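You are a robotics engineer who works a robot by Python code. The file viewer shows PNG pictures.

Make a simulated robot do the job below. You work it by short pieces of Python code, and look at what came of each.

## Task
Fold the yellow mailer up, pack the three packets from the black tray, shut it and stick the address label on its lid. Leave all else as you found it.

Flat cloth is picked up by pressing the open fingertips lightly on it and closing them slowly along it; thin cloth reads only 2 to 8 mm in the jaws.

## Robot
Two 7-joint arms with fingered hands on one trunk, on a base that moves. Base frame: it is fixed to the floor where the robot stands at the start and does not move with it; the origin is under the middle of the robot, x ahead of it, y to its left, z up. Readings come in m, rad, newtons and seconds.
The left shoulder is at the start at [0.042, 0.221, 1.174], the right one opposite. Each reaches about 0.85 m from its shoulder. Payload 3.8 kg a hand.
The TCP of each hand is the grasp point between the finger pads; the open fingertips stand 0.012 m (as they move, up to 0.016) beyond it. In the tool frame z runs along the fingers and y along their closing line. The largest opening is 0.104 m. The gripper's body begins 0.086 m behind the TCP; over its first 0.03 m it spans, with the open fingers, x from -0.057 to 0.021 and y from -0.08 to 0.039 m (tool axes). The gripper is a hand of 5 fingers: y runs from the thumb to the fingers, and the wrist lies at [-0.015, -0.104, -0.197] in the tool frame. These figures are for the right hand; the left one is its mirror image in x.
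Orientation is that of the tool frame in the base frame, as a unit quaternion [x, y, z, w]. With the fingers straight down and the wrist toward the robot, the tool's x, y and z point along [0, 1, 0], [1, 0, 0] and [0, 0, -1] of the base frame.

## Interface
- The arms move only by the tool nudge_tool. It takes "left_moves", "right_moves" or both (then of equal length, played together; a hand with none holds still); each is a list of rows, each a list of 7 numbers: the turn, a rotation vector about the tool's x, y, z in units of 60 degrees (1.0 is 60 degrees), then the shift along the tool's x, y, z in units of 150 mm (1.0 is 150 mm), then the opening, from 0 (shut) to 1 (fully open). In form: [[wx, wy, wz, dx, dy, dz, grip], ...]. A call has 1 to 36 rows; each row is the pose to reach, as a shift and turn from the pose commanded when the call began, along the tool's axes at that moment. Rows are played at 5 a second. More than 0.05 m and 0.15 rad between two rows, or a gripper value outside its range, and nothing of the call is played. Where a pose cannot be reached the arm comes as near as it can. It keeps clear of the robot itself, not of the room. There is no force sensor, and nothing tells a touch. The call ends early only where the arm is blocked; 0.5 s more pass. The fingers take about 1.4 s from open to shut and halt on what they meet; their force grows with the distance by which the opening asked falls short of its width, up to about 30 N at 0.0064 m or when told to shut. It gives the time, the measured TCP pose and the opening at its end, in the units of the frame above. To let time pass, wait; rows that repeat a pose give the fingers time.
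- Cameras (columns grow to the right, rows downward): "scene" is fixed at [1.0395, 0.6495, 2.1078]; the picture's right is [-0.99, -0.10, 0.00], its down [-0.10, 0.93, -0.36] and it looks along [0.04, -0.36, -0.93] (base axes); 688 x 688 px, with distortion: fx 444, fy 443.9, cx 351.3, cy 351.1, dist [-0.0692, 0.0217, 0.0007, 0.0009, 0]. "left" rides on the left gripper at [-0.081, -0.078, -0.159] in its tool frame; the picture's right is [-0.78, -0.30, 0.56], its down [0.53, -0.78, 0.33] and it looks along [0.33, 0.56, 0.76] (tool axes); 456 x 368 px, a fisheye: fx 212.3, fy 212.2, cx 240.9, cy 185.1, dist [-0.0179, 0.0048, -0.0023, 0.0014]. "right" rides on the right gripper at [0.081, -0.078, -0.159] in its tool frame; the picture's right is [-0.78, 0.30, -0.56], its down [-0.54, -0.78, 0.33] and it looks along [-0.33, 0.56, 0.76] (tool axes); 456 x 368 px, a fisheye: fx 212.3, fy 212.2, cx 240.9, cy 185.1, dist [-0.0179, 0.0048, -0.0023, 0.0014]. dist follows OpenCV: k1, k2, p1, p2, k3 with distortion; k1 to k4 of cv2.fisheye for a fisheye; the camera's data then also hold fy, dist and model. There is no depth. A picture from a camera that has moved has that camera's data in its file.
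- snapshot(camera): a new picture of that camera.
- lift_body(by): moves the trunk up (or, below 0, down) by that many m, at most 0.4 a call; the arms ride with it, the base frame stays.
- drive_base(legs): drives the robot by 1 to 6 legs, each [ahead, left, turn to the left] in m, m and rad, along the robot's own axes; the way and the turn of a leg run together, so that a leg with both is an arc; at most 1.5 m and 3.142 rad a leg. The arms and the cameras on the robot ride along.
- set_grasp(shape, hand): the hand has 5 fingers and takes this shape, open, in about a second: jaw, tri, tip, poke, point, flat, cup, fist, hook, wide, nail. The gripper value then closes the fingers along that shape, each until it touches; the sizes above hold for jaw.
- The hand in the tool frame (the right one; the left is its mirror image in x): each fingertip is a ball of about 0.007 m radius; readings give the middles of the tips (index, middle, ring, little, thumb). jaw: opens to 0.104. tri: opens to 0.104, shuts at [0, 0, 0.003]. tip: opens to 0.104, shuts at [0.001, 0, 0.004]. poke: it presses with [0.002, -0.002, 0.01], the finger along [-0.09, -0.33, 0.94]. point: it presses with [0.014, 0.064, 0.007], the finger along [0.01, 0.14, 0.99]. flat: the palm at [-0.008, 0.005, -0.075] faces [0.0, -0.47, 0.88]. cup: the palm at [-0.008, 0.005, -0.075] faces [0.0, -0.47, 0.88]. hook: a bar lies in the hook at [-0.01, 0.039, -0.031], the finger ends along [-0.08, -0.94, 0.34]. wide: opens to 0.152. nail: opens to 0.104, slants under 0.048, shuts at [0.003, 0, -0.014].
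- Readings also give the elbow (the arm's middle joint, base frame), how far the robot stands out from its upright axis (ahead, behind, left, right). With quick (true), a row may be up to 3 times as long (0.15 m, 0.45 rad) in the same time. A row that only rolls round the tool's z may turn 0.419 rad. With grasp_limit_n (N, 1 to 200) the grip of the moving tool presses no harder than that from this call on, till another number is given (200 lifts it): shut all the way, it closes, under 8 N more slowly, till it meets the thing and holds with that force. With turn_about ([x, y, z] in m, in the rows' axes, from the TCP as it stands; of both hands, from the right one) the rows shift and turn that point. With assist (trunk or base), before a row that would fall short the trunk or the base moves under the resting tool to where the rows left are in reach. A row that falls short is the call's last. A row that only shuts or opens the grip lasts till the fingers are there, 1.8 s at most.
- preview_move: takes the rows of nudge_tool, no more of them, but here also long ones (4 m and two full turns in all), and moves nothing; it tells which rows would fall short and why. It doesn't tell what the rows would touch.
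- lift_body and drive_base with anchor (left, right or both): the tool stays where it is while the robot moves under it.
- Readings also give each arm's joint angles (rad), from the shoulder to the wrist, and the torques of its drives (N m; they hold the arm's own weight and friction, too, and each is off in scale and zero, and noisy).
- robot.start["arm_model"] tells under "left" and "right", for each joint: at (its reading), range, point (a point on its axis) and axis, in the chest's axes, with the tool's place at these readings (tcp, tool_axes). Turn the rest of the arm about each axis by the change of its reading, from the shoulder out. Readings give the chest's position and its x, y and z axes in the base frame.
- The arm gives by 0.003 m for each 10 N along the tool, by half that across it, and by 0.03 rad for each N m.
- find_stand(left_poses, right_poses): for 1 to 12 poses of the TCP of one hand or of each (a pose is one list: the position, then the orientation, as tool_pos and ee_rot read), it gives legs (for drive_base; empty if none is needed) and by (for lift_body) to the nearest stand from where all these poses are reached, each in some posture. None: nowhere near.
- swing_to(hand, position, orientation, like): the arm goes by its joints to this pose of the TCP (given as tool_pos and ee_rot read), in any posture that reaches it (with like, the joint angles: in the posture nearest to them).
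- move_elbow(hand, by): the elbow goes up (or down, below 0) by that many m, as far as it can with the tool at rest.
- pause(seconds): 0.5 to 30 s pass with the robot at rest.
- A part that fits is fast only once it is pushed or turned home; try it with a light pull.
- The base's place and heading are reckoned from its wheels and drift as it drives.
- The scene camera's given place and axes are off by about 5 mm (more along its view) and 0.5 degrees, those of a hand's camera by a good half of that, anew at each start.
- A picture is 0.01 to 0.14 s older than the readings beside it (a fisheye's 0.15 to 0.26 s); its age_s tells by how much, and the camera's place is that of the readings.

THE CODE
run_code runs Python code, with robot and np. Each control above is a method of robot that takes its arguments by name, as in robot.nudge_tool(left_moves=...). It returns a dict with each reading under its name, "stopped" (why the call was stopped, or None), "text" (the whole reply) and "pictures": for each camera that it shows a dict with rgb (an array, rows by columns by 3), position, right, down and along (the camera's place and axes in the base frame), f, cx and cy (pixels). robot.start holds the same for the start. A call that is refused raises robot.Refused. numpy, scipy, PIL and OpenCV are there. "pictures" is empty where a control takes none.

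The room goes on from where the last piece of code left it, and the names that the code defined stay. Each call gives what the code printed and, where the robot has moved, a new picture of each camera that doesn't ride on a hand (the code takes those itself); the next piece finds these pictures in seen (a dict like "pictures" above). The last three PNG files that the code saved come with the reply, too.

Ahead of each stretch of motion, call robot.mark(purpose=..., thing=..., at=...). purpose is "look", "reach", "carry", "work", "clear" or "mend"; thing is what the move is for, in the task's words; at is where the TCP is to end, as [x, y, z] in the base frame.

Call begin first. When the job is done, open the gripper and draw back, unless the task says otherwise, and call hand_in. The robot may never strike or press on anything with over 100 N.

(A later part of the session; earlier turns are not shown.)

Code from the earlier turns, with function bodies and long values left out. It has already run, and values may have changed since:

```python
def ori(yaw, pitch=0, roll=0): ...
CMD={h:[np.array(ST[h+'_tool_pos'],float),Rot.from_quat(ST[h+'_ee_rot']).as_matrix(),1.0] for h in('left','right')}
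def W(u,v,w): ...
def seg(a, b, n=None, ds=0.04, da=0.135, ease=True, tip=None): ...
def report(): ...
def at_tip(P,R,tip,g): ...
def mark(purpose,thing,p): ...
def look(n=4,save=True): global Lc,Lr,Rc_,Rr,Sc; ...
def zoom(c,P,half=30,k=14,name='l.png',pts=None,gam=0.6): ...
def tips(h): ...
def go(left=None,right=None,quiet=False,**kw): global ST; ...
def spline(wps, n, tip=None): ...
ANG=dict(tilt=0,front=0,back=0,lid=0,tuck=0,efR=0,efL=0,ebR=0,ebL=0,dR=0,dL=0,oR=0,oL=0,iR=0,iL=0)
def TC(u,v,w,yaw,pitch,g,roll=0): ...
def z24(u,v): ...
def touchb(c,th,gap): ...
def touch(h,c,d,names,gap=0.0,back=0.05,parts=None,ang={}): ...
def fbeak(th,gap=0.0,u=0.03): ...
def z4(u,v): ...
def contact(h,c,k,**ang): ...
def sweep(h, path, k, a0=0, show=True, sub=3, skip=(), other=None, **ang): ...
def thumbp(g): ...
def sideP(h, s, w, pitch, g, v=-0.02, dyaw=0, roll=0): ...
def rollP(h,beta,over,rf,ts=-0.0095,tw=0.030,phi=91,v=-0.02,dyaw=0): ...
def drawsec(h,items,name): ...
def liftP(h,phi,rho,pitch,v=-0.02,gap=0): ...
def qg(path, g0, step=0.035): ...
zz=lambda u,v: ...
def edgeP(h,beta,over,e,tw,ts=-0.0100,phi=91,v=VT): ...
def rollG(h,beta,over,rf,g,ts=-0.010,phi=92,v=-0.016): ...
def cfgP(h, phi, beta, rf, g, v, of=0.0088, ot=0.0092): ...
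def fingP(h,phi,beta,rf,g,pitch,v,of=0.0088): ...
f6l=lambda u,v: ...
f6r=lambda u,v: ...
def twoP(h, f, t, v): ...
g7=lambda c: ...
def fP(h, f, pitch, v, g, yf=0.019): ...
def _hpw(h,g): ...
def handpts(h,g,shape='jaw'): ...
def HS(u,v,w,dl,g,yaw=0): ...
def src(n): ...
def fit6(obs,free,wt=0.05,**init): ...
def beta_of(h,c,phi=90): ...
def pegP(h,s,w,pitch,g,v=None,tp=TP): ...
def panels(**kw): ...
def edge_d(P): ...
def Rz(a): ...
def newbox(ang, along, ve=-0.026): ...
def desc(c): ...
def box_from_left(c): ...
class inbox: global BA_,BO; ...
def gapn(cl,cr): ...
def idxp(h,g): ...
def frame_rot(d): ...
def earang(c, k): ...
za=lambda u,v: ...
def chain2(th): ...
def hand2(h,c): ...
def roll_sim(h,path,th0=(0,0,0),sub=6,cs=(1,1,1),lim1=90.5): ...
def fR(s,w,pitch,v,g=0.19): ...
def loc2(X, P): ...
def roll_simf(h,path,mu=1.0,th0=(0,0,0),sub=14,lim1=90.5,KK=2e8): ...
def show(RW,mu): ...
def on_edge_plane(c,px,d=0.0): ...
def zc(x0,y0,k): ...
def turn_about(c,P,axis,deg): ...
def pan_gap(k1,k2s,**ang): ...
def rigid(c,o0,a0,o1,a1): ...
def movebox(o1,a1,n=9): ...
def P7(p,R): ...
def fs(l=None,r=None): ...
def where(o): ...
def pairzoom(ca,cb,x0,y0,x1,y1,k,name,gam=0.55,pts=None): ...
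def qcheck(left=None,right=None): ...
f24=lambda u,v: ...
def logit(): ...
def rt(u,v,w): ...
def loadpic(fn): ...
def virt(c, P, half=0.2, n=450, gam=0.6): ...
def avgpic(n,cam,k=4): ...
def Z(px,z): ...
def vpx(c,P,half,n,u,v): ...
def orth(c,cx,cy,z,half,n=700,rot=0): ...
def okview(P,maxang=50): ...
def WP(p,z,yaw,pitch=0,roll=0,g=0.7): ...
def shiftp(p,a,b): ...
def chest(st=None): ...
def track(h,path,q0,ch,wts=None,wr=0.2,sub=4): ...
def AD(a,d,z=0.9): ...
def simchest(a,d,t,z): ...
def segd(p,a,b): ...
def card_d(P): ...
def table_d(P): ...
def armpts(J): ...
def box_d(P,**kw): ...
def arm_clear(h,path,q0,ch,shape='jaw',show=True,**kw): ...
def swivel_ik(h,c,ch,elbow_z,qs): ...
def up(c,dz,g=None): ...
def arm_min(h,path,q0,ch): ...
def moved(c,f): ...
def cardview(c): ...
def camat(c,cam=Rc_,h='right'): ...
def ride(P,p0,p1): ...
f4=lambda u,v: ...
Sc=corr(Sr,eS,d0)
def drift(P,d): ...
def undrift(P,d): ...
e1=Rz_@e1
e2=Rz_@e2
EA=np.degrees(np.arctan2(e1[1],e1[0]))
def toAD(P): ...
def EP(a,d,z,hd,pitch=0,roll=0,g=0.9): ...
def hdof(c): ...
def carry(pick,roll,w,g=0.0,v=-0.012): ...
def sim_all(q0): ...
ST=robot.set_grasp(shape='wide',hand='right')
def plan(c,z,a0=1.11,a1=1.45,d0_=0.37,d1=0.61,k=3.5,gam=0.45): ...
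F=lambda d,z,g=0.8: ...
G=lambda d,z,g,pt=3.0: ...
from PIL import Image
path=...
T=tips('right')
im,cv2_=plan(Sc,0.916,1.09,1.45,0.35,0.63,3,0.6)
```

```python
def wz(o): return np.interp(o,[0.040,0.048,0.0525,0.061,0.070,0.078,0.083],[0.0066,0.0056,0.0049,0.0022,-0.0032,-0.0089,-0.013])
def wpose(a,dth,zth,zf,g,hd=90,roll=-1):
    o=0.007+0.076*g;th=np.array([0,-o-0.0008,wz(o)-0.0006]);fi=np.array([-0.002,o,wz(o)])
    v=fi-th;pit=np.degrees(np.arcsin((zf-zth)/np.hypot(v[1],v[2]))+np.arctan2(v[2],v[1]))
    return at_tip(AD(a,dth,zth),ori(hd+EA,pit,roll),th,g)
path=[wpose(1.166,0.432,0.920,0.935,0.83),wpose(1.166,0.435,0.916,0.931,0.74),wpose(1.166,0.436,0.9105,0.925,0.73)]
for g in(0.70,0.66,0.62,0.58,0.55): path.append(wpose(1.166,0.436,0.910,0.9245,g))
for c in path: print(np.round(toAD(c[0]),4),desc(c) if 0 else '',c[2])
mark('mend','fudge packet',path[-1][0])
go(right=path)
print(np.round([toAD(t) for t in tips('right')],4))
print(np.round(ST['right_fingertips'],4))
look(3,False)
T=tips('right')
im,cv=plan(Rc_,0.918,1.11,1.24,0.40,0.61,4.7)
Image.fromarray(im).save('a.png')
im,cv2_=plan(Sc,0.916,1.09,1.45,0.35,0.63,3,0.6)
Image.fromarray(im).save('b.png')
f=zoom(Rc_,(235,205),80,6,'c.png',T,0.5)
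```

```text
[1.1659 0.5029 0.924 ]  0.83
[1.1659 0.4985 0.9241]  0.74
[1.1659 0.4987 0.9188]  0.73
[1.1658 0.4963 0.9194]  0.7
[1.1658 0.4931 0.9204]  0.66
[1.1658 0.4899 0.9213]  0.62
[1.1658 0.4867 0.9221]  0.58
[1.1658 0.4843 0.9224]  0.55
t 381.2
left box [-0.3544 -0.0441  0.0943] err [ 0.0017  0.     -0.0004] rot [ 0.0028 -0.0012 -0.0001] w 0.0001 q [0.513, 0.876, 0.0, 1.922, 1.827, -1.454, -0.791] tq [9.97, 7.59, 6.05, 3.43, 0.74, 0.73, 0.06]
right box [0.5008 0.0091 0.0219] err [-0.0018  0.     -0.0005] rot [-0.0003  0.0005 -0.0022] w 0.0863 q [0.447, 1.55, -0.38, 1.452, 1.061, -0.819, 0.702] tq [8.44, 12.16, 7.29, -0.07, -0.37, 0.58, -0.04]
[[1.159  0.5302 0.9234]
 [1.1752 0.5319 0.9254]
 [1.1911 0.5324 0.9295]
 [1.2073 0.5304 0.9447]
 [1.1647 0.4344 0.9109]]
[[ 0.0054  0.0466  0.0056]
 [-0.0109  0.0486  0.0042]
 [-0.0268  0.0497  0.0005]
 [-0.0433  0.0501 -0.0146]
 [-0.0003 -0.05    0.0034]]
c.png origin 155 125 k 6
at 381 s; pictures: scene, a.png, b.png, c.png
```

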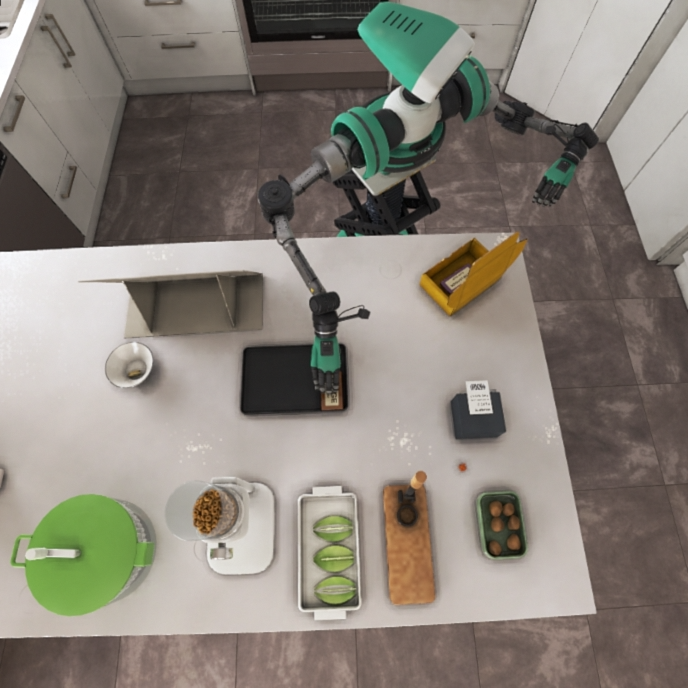

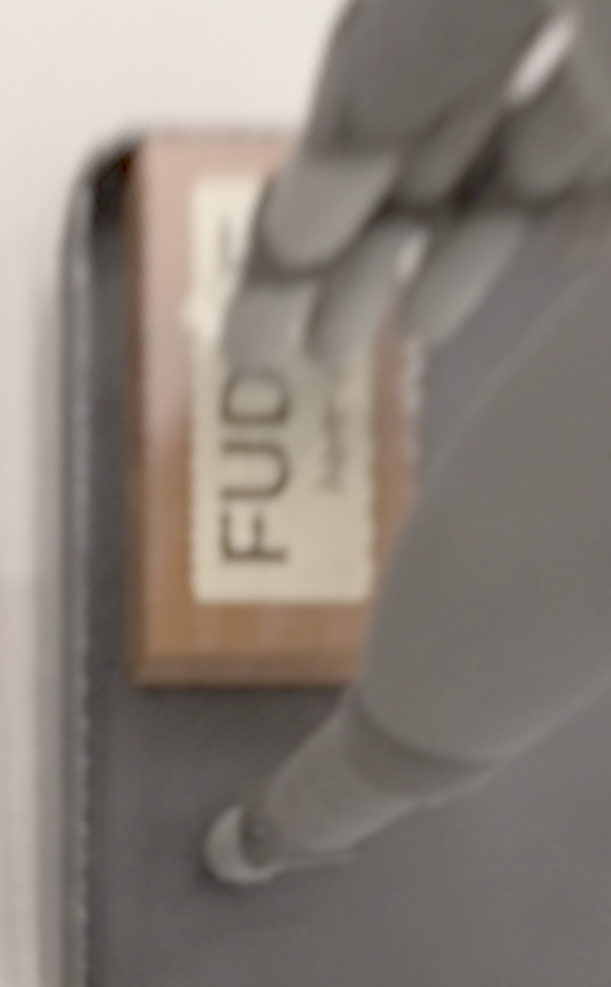

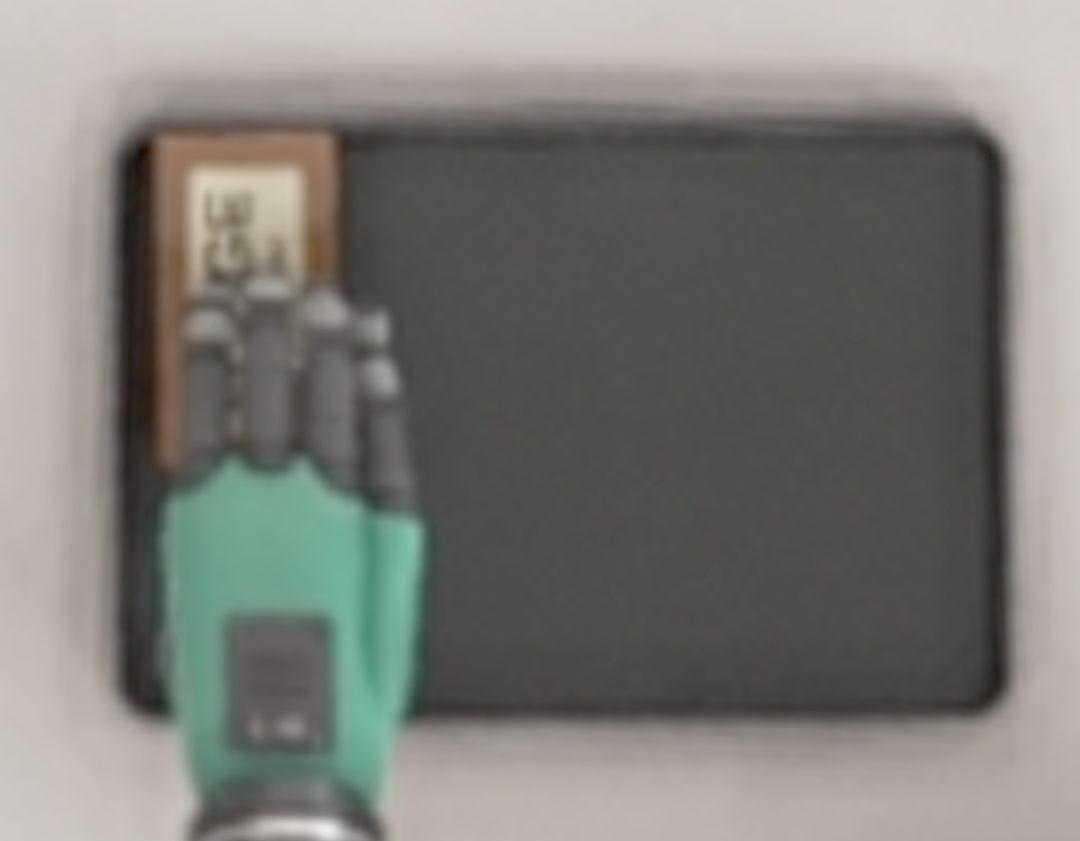

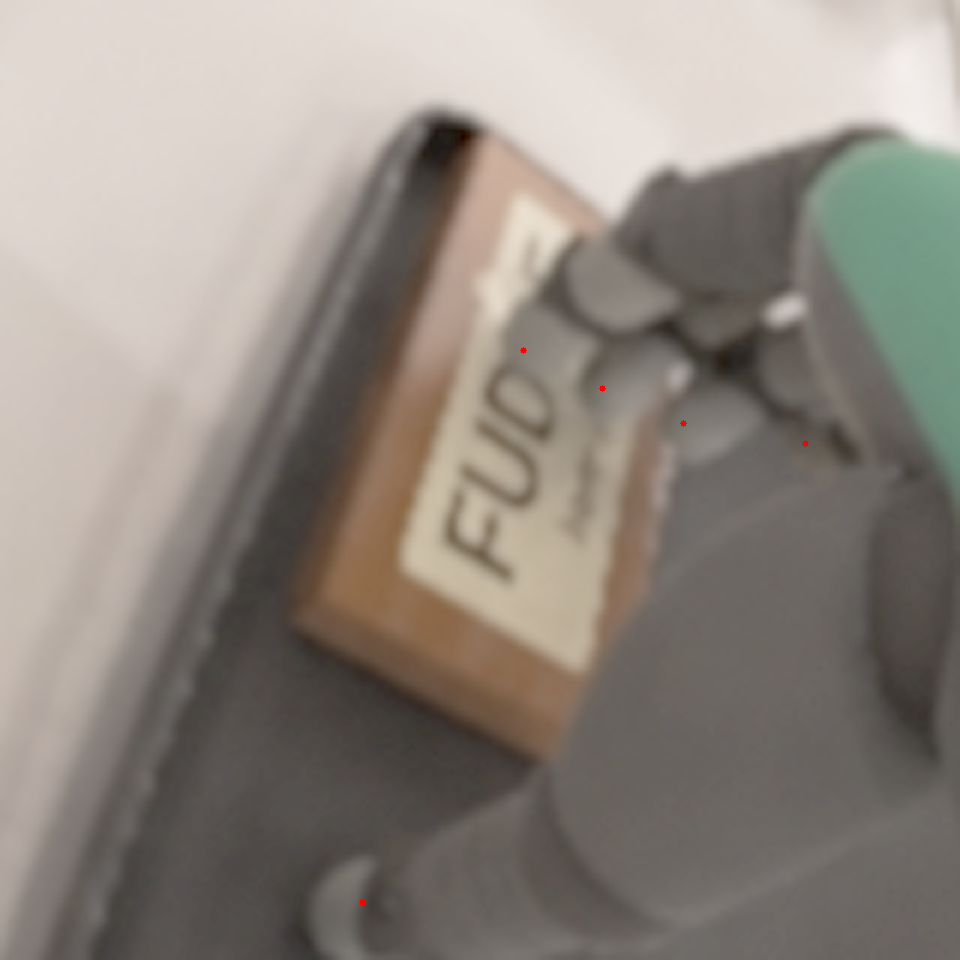

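```python
def wz(o): return np.interp(o,[0.02,0.030,0.040,0.048,0.0525,0.061,0.070,0.078,0.083],[0.005,0.0055,0.0055,0.0050,0.0045,0.0022,-0.0032,-0.0089,-0.013])
c0=CMD['right'];c1=wpose(1.166,0.436,0.9085,0.920,0.55,roll=1)
print(np.round(toAD(c1[0]),4))
go(right=seg(c0,c1,2))
print(np.round([toAD(t) for t in tips('right')],4))
print(np.round(ST['right_fingertips'],4))
look(3,False)
T=tips('right')
f=zoom(Rc_,(235,205),80,6,'c.png',T,0.5)
```

```text
[1.1662 0.4847 0.9189]
t 382.1
left box [-0.3558 -0.0451  0.095 ] err [ 0.0003 -0.001   0.0003] rot [ 0.0041 -0.0027 -0.0019] w 0.0001 q [0.513, 0.876, 0.0, 1.922, 1.827, -1.454, -0.791] tq [9.63, 7.17, 5.87, 3.96, 0.67, 0.66, 0.0]
right box [0.5027 0.0096 0.0226] err [-0.0004  0.0004  0.0037] rot [ 0.0003 -0.0063 -0.0023] w 0.0832 q [0.463, 1.522, -0.367, 1.414, 1.114, -0.833, 0.642] tq [6.26, 11.59, 5.67, 0.5, -0.18, 0.3, 0.01]
[[1.1599 0.533  0.9249]
 [1.1767 0.5326 0.9256]
 [1.1926 0.5341 0.9281]
 [1.2092 0.5325 0.9429]
 [1.1652 0.4335 0.9137]]
[[ 0.0058  0.0481  0.0039]
 [-0.011   0.0478  0.0029]
 [-0.0268  0.0497  0.0005]
 [-0.0433  0.0501 -0.0146]
 [ 0.0002 -0.052   0.0023]]
c.png origin 155 125 k 6
at 382 s; pictures: scene, c.png
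```

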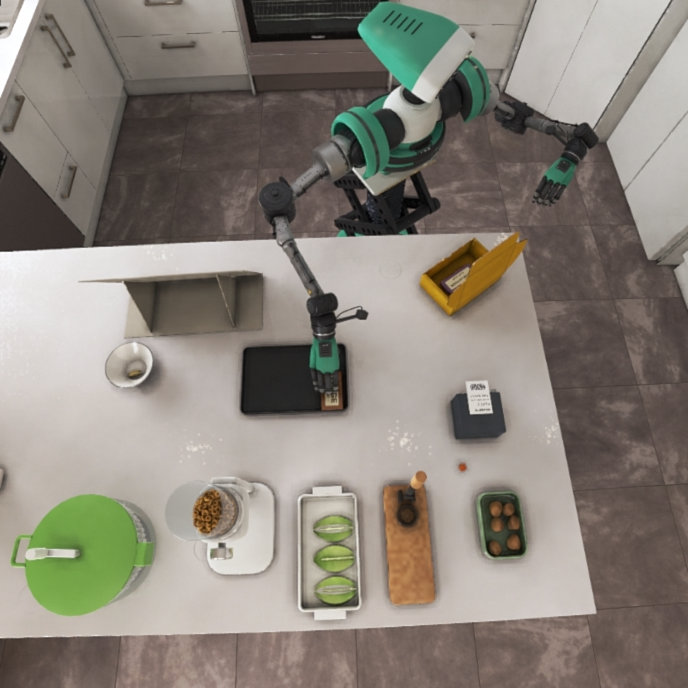

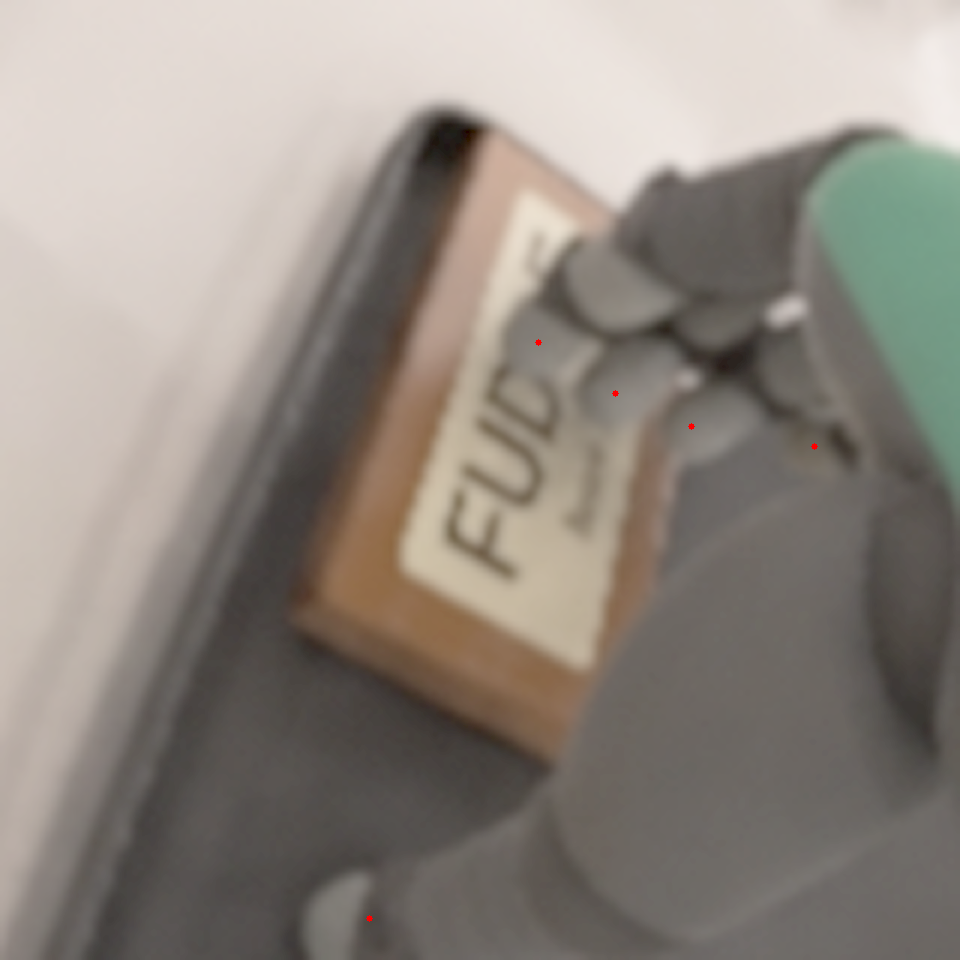

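```python
path=[wpose(1.166,0.436,0.9095,0.9165,0.55,roll=0)]
for g in(0.52,0.48,0.44,0.40,0.37): path.append(wpose(1.166,0.436,0.9095,0.9165,g,roll=0))
go(right=path)
print(np.round([toAD(t) for t in tips('right')],4))
print(np.round(ST['right_fingertips'],4))
look(3,False)
T=tips('right')
im,cv=plan(Rc_,0.916,1.11,1.24,0.40,0.61,4.7)
Image.fromarray(im).save('a.png')
im,cv2_=plan(Sc,0.916,1.09,1.45,0.35,0.63,3,0.6)
Image.fromarray(im).save('b.png')
f=zoom(Rc_,(235,205),80,6,'c.png',T,0.5)
```

```text
t 383.8
left box [-0.3559 -0.0451  0.095 ] err [ 0.0003 -0.0009  0.0003] rot [ 0.0041 -0.0027 -0.0019] w 0.0001 q [0.513, 0.876, 0.0, 1.922, 1.827, -1.454, -0.791] tq [9.63, 7.45, 6.03, 3.94, 0.76, 0.75, 0.0]
right box [0.4956 0.0004 0.0236] err [0.0004 0.0022 0.0054] rot [ 0.0125 -0.0055 -0.0008] w 0.0519 q [0.414, 1.611, -0.396, 1.471, 1.157, -0.796, 0.705] tq [4.46, 10.03, 4.27, 0.21, 0.2, -0.38, -0.1]
[[1.1589 0.5083 0.9232]
 [1.1761 0.5081 0.9242]
 [1.1921 0.5092 0.9279]
 [1.2084 0.51   0.9402]
 [1.1655 0.4442 0.9177]]
[[ 0.0062  0.0348  0.0046]
 [-0.011   0.0348  0.0036]
 [-0.027   0.0363  0.    ]
 [-0.0433  0.0386 -0.0122]
 [-0.0005 -0.0295  0.0024]]
c.png origin 155 125 k 6
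at 384 s; pictures: scene, a.png, b.png, c.png
```

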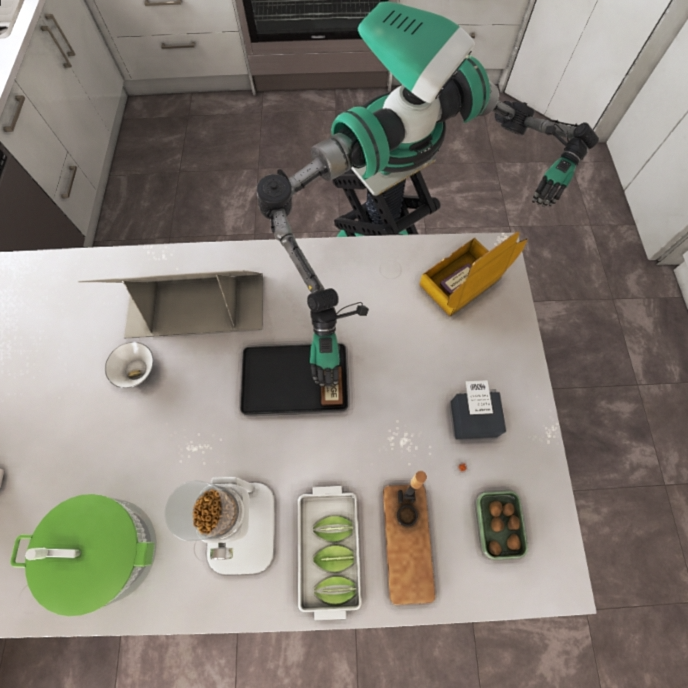

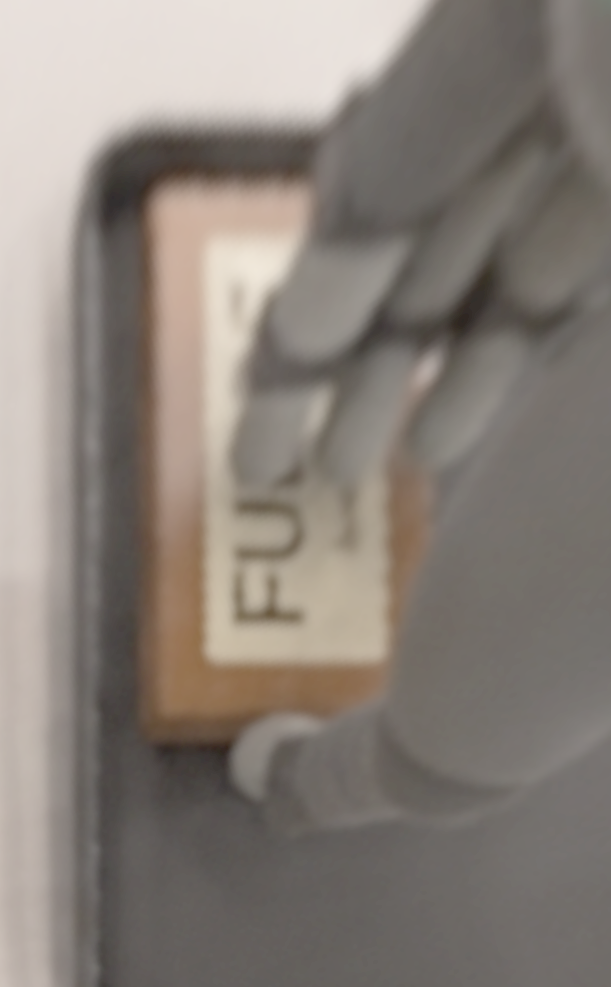

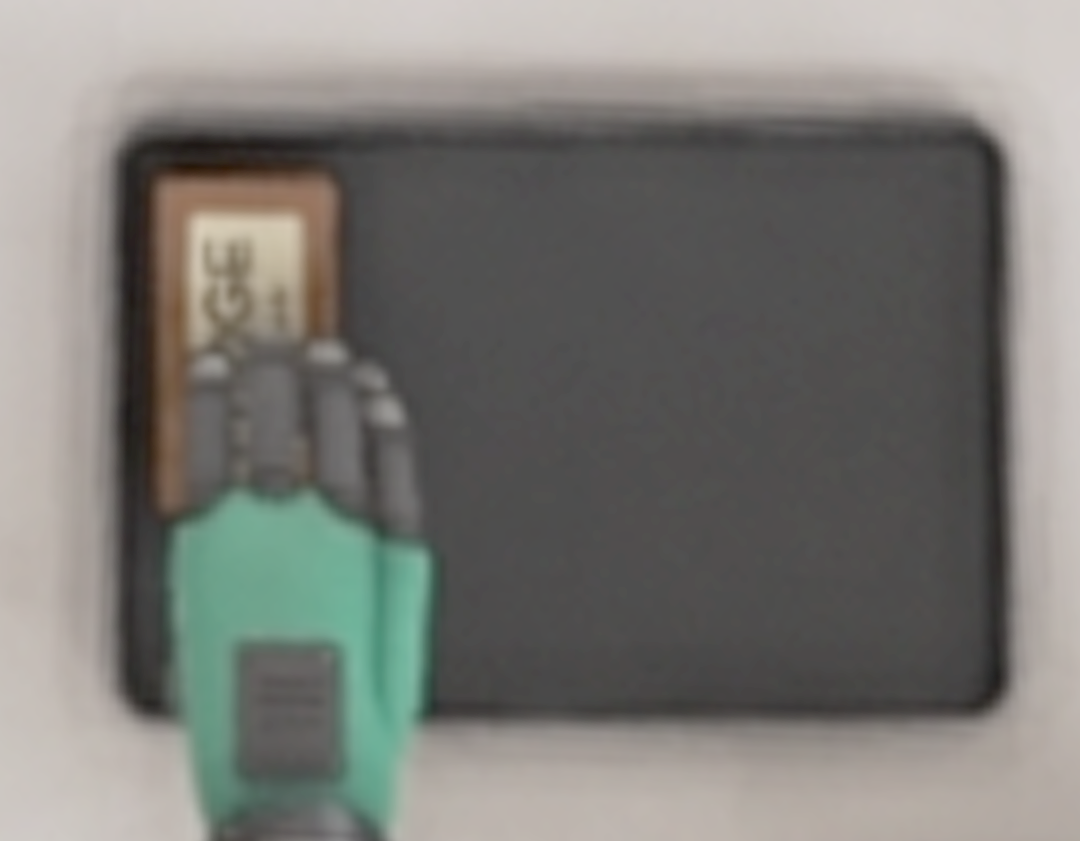

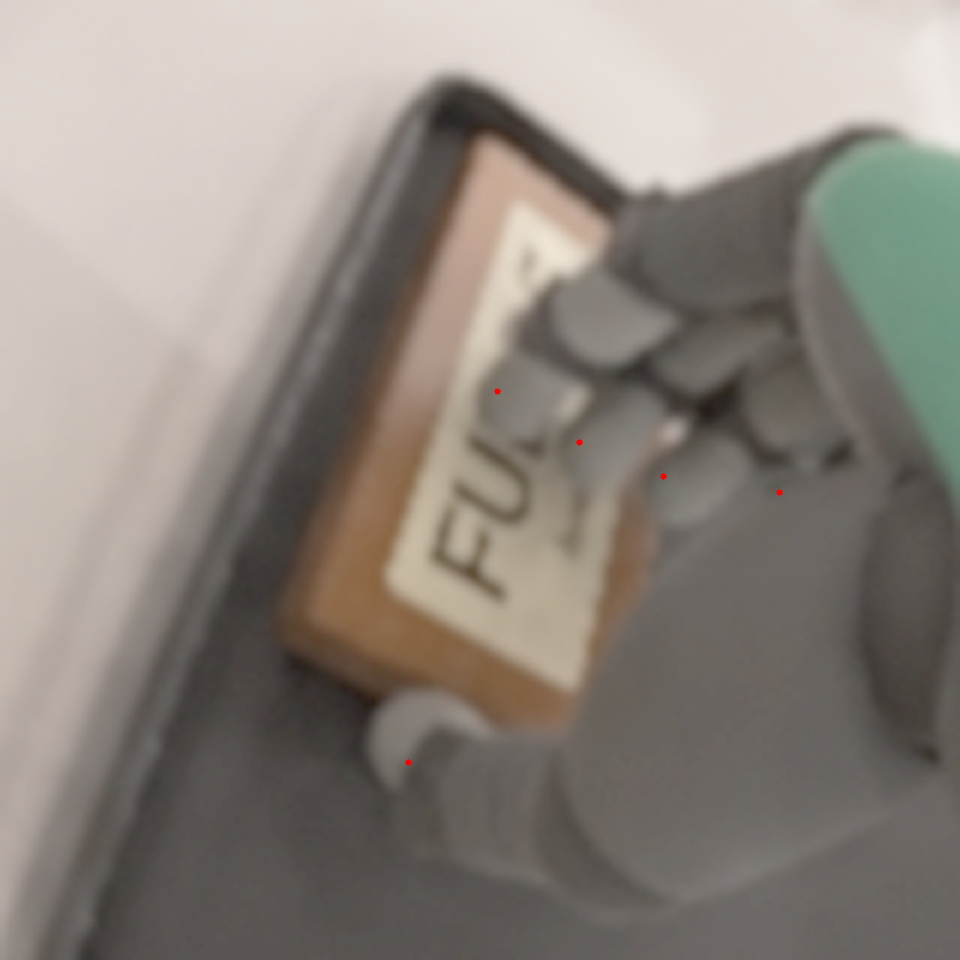

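```python
c0=CMD['right']
def shAD(c,da,dd,dz,g=None): return [c[0]+da*np.r_[e1[:2],0]+dd*np.r_[e2[:2],0]+[0,0,dz],c[1],c[2] if g is None else g]
path=[shAD(c0,0.001,-0.004,0.002),shAD(c0,0.002,-0.009,0.002),shAD(c0,0.003,-0.012,0.002),shAD(c0,0.003,-0.012,0.013,0.45)]
path+=[EP(1.168,0.478,0.936,90,4,-0.5,0.66),EP(1.168,0.494,0.934,90,1.5,-0.5,0.82),EP(1.168,0.502,0.928,90,0,-0.5,0.82)]
mark('reach','fudge packet',path[-1][0])
go(right=path)
print(np.round([toAD(t) for t in tips('right')],4))
print(np.round(ST['right_fingertips'],4))
look(3,False)
T=tips('right')
im,cv=plan(Rc_,0.916,1.11,1.24,0.40,0.61,4.7)
Image.fromarray(im).save('a.png')
im,cv2_=plan(Sc,0.916,1.09,1.45,0.35,0.63,3,0.6)
Image.fromarray(im).save('b.png')
f=zoom(Rc_,(235,205),80,6,'c.png',T,0.5)
```

```text
t 385.7
left box [-0.358  -0.0446  0.0941] err [-0.0019 -0.0005 -0.0006] rot [ 0.0021  0.0007 -0.0021] w 0.0001 q [0.515, 0.878, 0.0, 1.922, 1.827, -1.454, -0.791] tq [9.32, 7.16, 6.1, 2.96, 0.77, 0.62, 0.02]
right box [0.5162 0.0216 0.0288] err [ 0.0015 -0.0007  0.0008] rot [-0.0015  0.0021 -0.0032] w 0.1335 q [0.787, 1.225, -0.304, 1.166, 0.956, -1.169, 0.335] tq [10.94, 11.15, 6.24, 3.42, -0.31, 0.83, 0.01]
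[[1.1634 0.5705 0.9316]
 [1.1808 0.5698 0.9304]
 [1.198  0.5705 0.9343]
 [1.2119 0.5656 0.9529]
 [1.1692 0.4323 0.9337]]
[[ 0.0064  0.0681 -0.003 ]
 [-0.011   0.0675 -0.0017]
 [-0.0282  0.0682 -0.0054]
 [-0.0423  0.0633 -0.0239]
 [ 0.0002 -0.0701 -0.0047]]
c.png origin 155 125 k 6
at 386 s; pictures: scene, a.png, b.png, c.png
```

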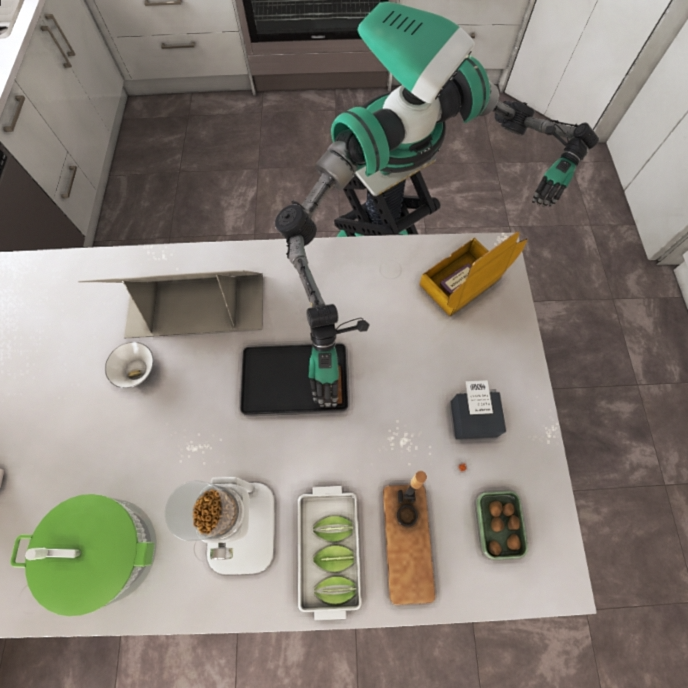

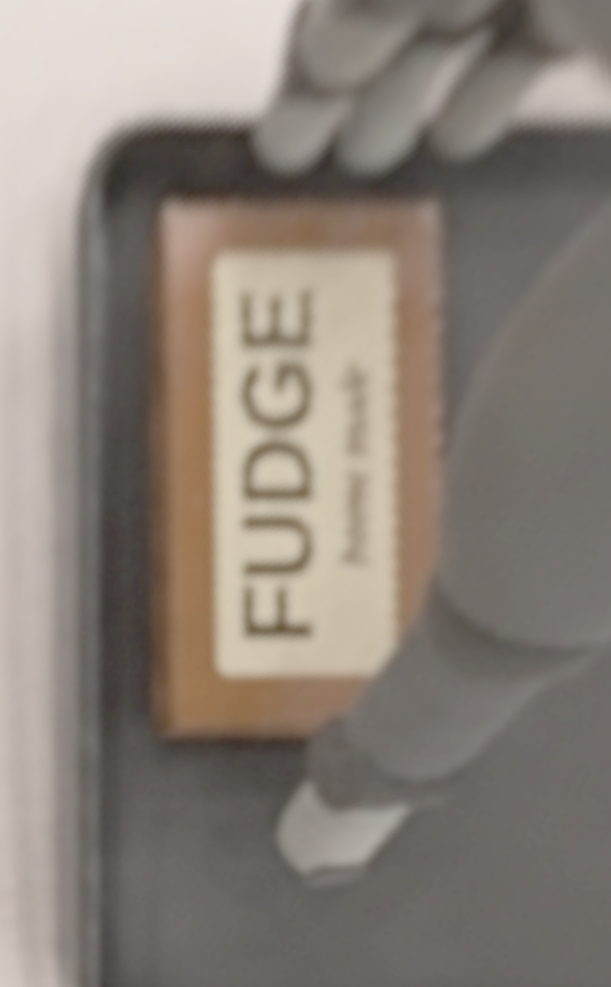

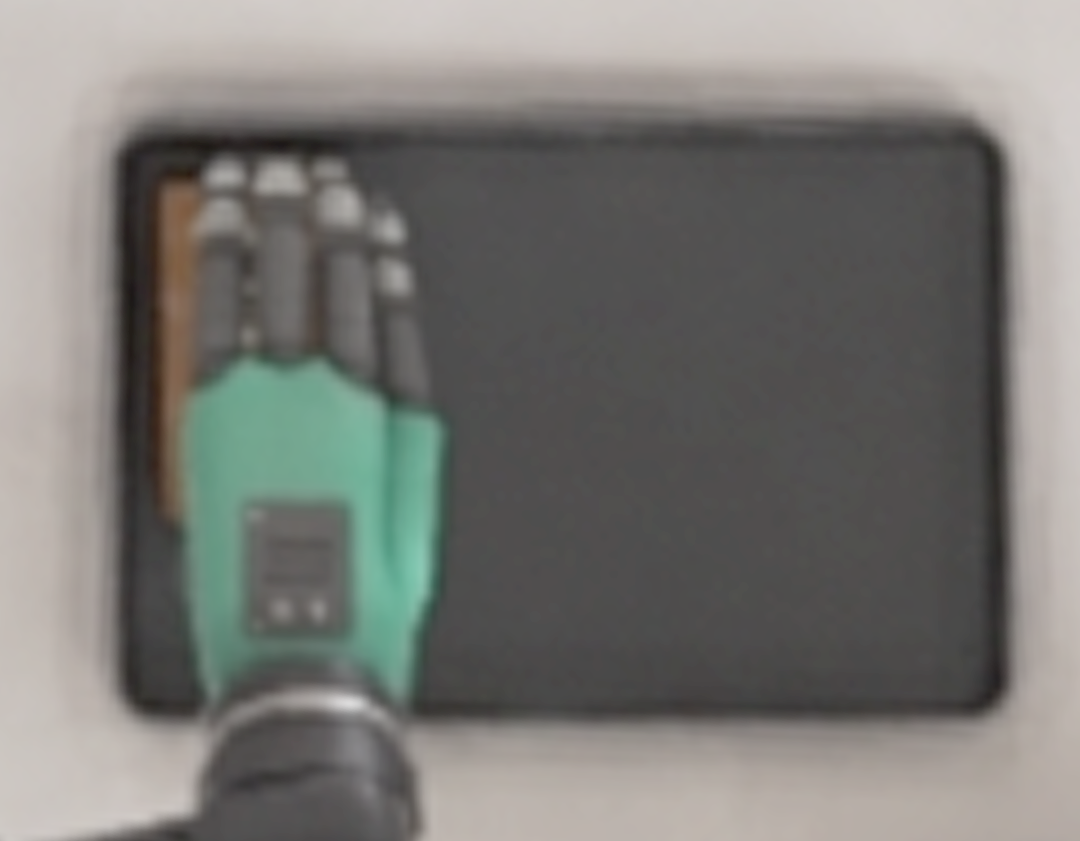

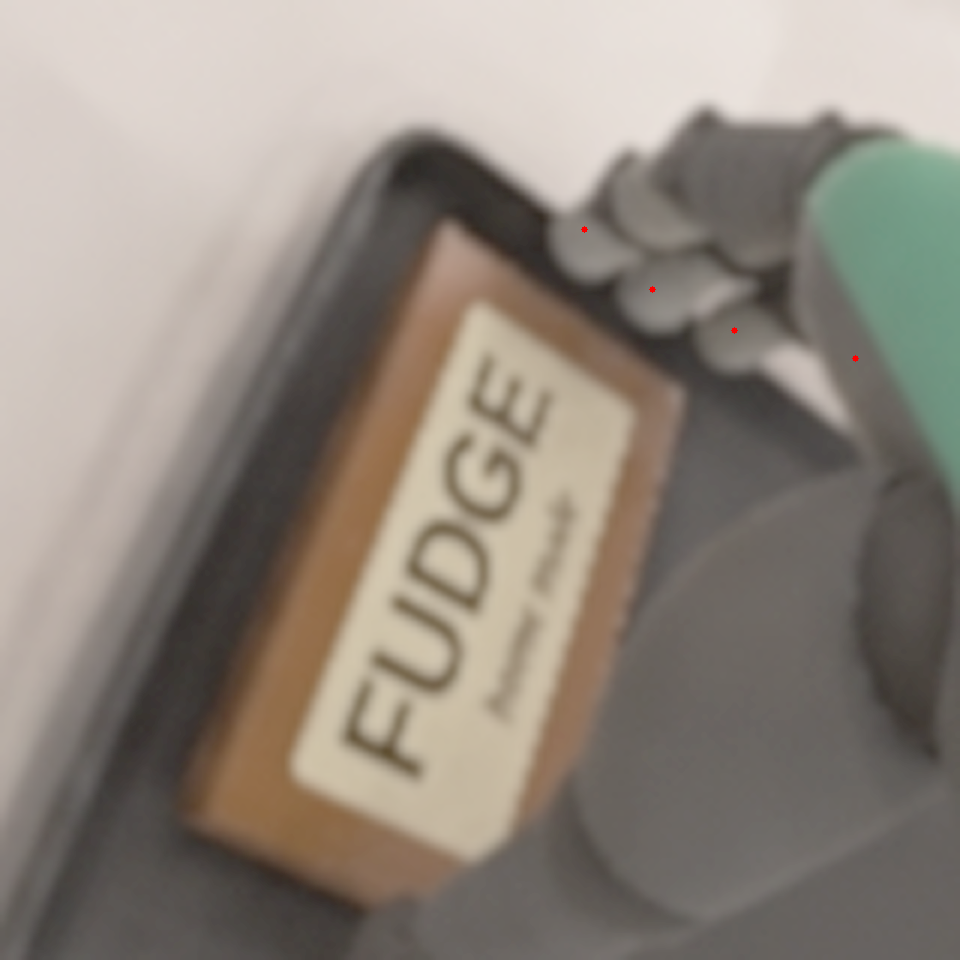

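```python
def wf(df,z,g,a=1.169): 
    o=0.007+0.076*g;return wpose(a,df-2*o-0.0008,z+0.0003,z,g,roll=-1)
path=[wf(0.5762,0.925,0.82),wf(0.5762,0.919,0.82),wf(0.5745,0.9155,0.82),wf(0.572,0.9130,0.82),wf(0.569,0.9130,0.75)]
c=path[-1];path.append([c[0]+[0,0,0.0005],c[1],0.0])
for c in path: print(np.round(toAD(c[0]),4),c[2])
go(right=path,grasp_limit_n=10)
print(np.round([toAD(t) for t in tips('right')],4))
print(np.round(ST['right_fingertips'],4))
look(3,False)
T=tips('right')
im,cv=plan(Rc_,0.916,1.11,1.24,0.40,0.61,4.7)
Image.fromarray(im).save('a.png')
im,cv2_=plan(Sc,0.916,1.09,1.45,0.35,0.63,3,0.6)
Image.fromarray(im).save('b.png')
f=zoom(Rc_,(235,205),80,6,'c.png',T,0.5)
```

```text
[1.1691 0.5069 0.9221] 0.82
[1.1691 0.5069 0.9161] 0.82
[1.1691 0.5052 0.9126] 0.82
[1.1691 0.5027 0.9101] 0.82
[1.169  0.505  0.9133] 0.75
[1.169  0.505  0.9138] 0.0
t 388.3
left box [-0.3582 -0.0449  0.094 ] err [-0.002  -0.0008 -0.0007] rot [ 0.0021  0.0007 -0.0021] w 0.0001 q [0.513, 0.876, 0.0, 1.922, 1.827, -1.454, -0.791] tq [9.59, 7.3, 6.36, 3.69, 0.81, 0.69, 0.0]
right box [0.5175 0.0235 0.0146] err [ 0.0003 -0.0006  0.0008] rot [-0.     -0.0009  0.0047] w 0.1085 q [0.768, 1.213, -0.309, 1.15, 0.948, -1.136, 0.325] tq [9.3, 10.61, 5.68, 2.69, -0.13, 0.5, 0.0]
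[[1.1632 0.5677 0.9143]
 [1.1806 0.5669 0.9125]
 [1.1977 0.5666 0.9162]
 [1.2119 0.56   0.9346]
 [1.1702 0.4474 0.9122]]
[[ 0.0061  0.0631  0.0004]
 [-0.0112  0.0622  0.0025]
 [-0.0284  0.0618 -0.0009]
 [-0.0429  0.0552 -0.0191]
 [-0.0003 -0.0573  0.0022]]
c.png origin 155 125 k 6
at 388 s; pictures: scene, a.png, b.png, c.png
```

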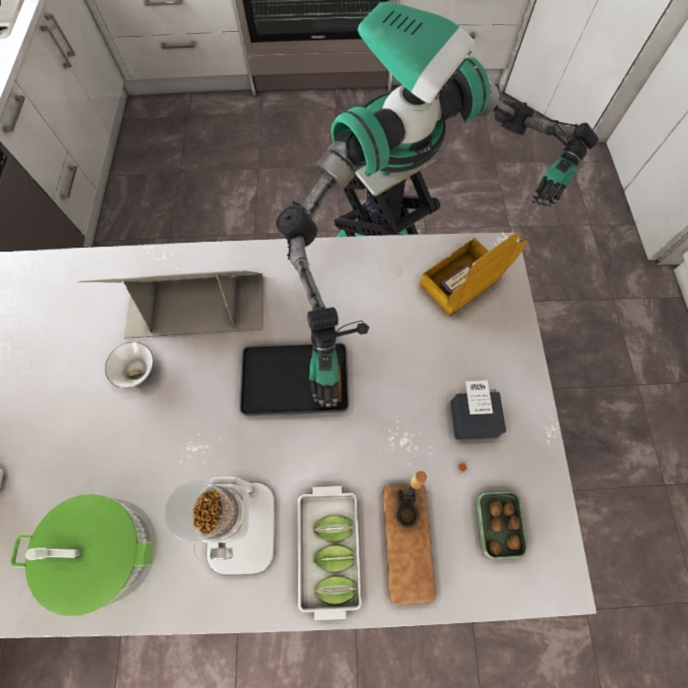

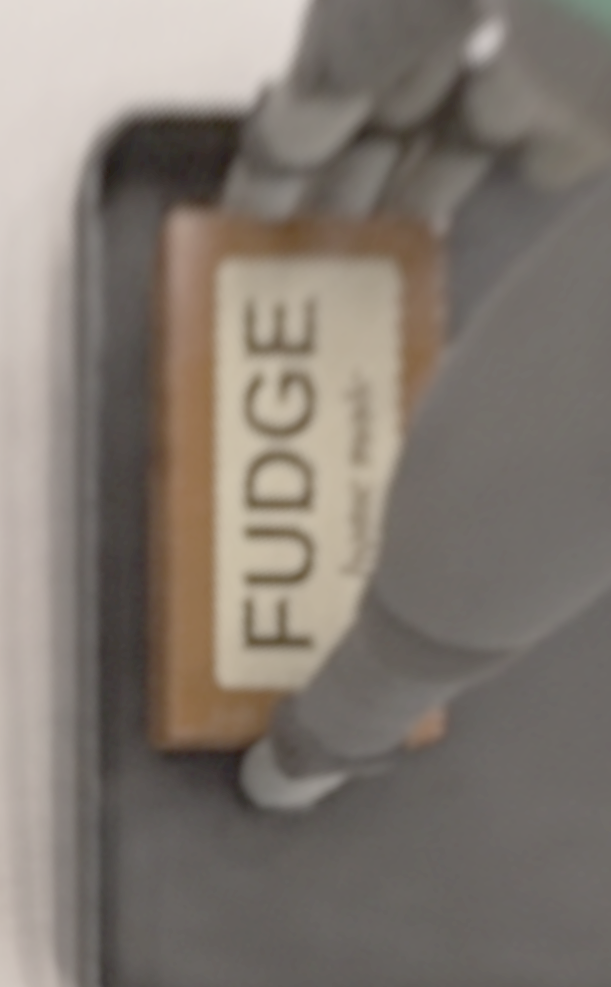

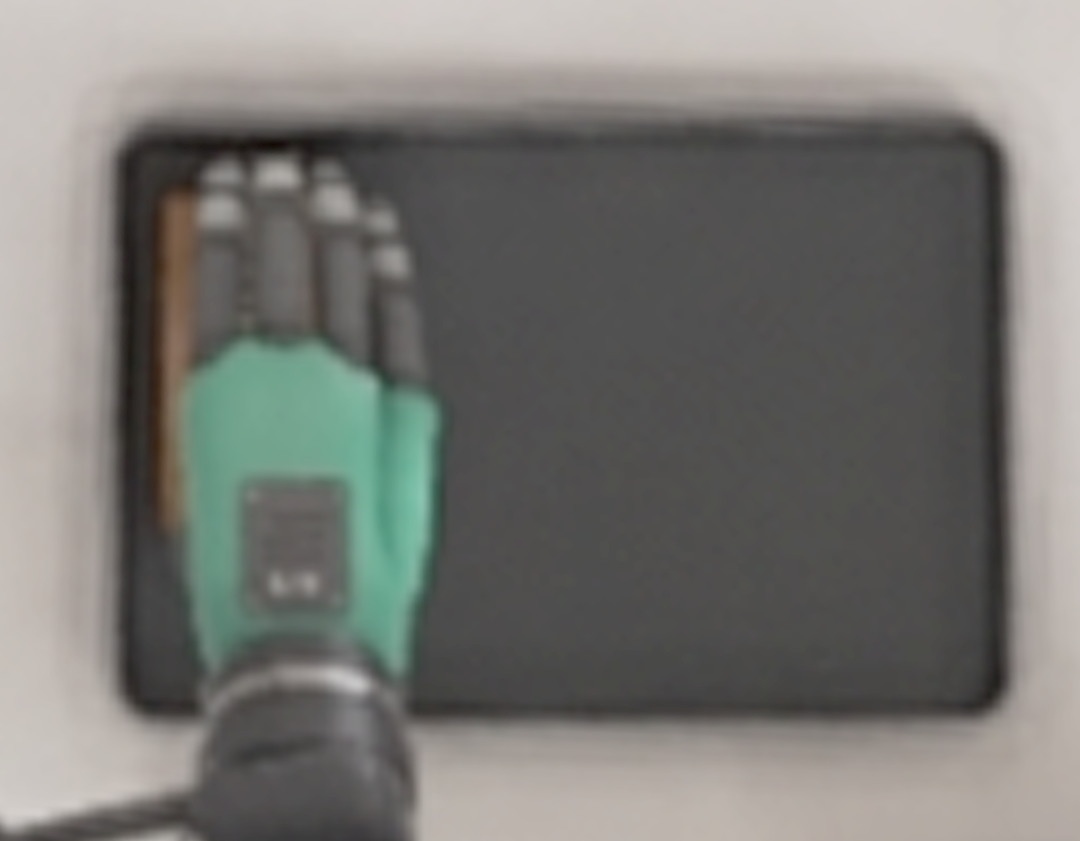

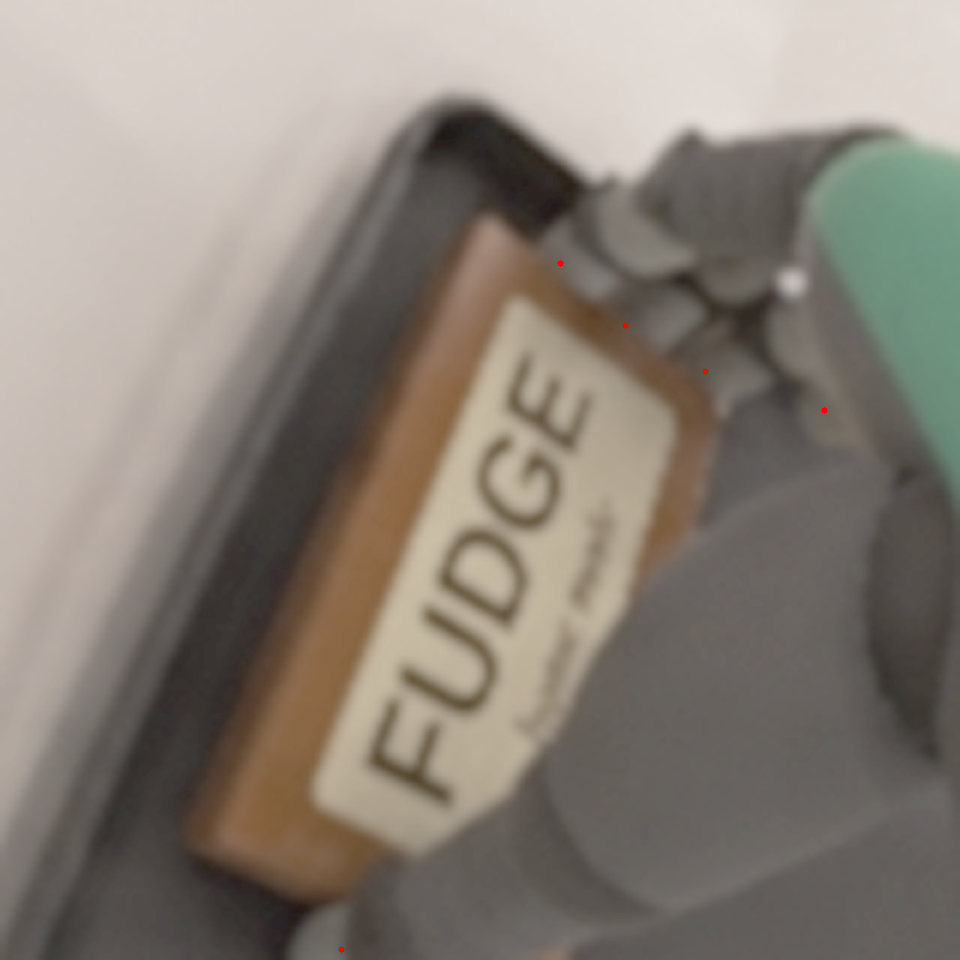

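```python
c0=CMD['right']
lift=[up(c0,0.006,0),up(c0,0.018,0),up(c0,0.034,0)]
wps=[lift[-1],EP(1.07,0.36,1.0,120,0,-3,0),TC(0.15,-0.03,0.102,170,0,0,-5),TC(0.022,-0.01,0.092,180,0,0,-6)]
car=spline(wps,None)
q=np.array(ST['right_joint angles'])
o=arm_clear('right',[[c[0],c[1],0.74] for c in lift+car],q,chest(),'wide')
print(len(car));print(ANG)
mark('carry','fudge packet',W(0.004,-0.008,0.038))
go(right=lift)
look(2,False)
T=tips('right')
f=zoom(Rc_,(235,205),80,6,'c.png',T,0.5)
```

```text
{'arm-table': '76 elbow@22', 'arm-card': '109 elbow@0', 'hand-card': '175 cuff@0', 'arm-box': '29 wrist@22', 'hand-box': '20 palm@22'} Jmargin 0.42 J6@20 err 0.0000 elbow end [1.14 0.13 1.04] q [ 1.13  0.83 -0.64  1.75  1.67 -1.58 -0.86]
20
{'tilt': 0, 'front': np.float64(90.01918860289261), 'back': np.float64(84.31031681307535), 'lid': np.float64(12.276401500820468), 'tuck': 0, 'efR': 90, 'efL': 88, 'ebR': 90, 'ebL': 88, 'dR': 0, 'dL': 0, 'oR': 88.5, 'oL': 89, 'iR': 180, 'iL': 180, 'stL': 90, 'stR': 90}
t 389.4
left box [-0.3578 -0.0444  0.0939] err [-0.0016 -0.0003 -0.0008] rot [ 0.0021  0.0007 -0.0021] w 0.0001 q [0.513, 0.878, 0.0, 1.922, 1.827, -1.454, -0.791] tq [9.6, 7.23, 6.3, 3.63, 0.81, 0.68, 0.02]
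right box [0.5169 0.0232 0.0477] err [-0.0003 -0.0009 -0.0001] rot [-0.0016  0.0003  0.0047] w 0.1056 q [0.85, 1.215, -0.307, 1.157, 0.934, -1.216, 0.307] tq [12.56, 10.15, 6.4, 3.21, -0.32, 0.75, -0.03]
c.png origin 155 125 k 6
at 389 s; pictures: scene, c.png
```

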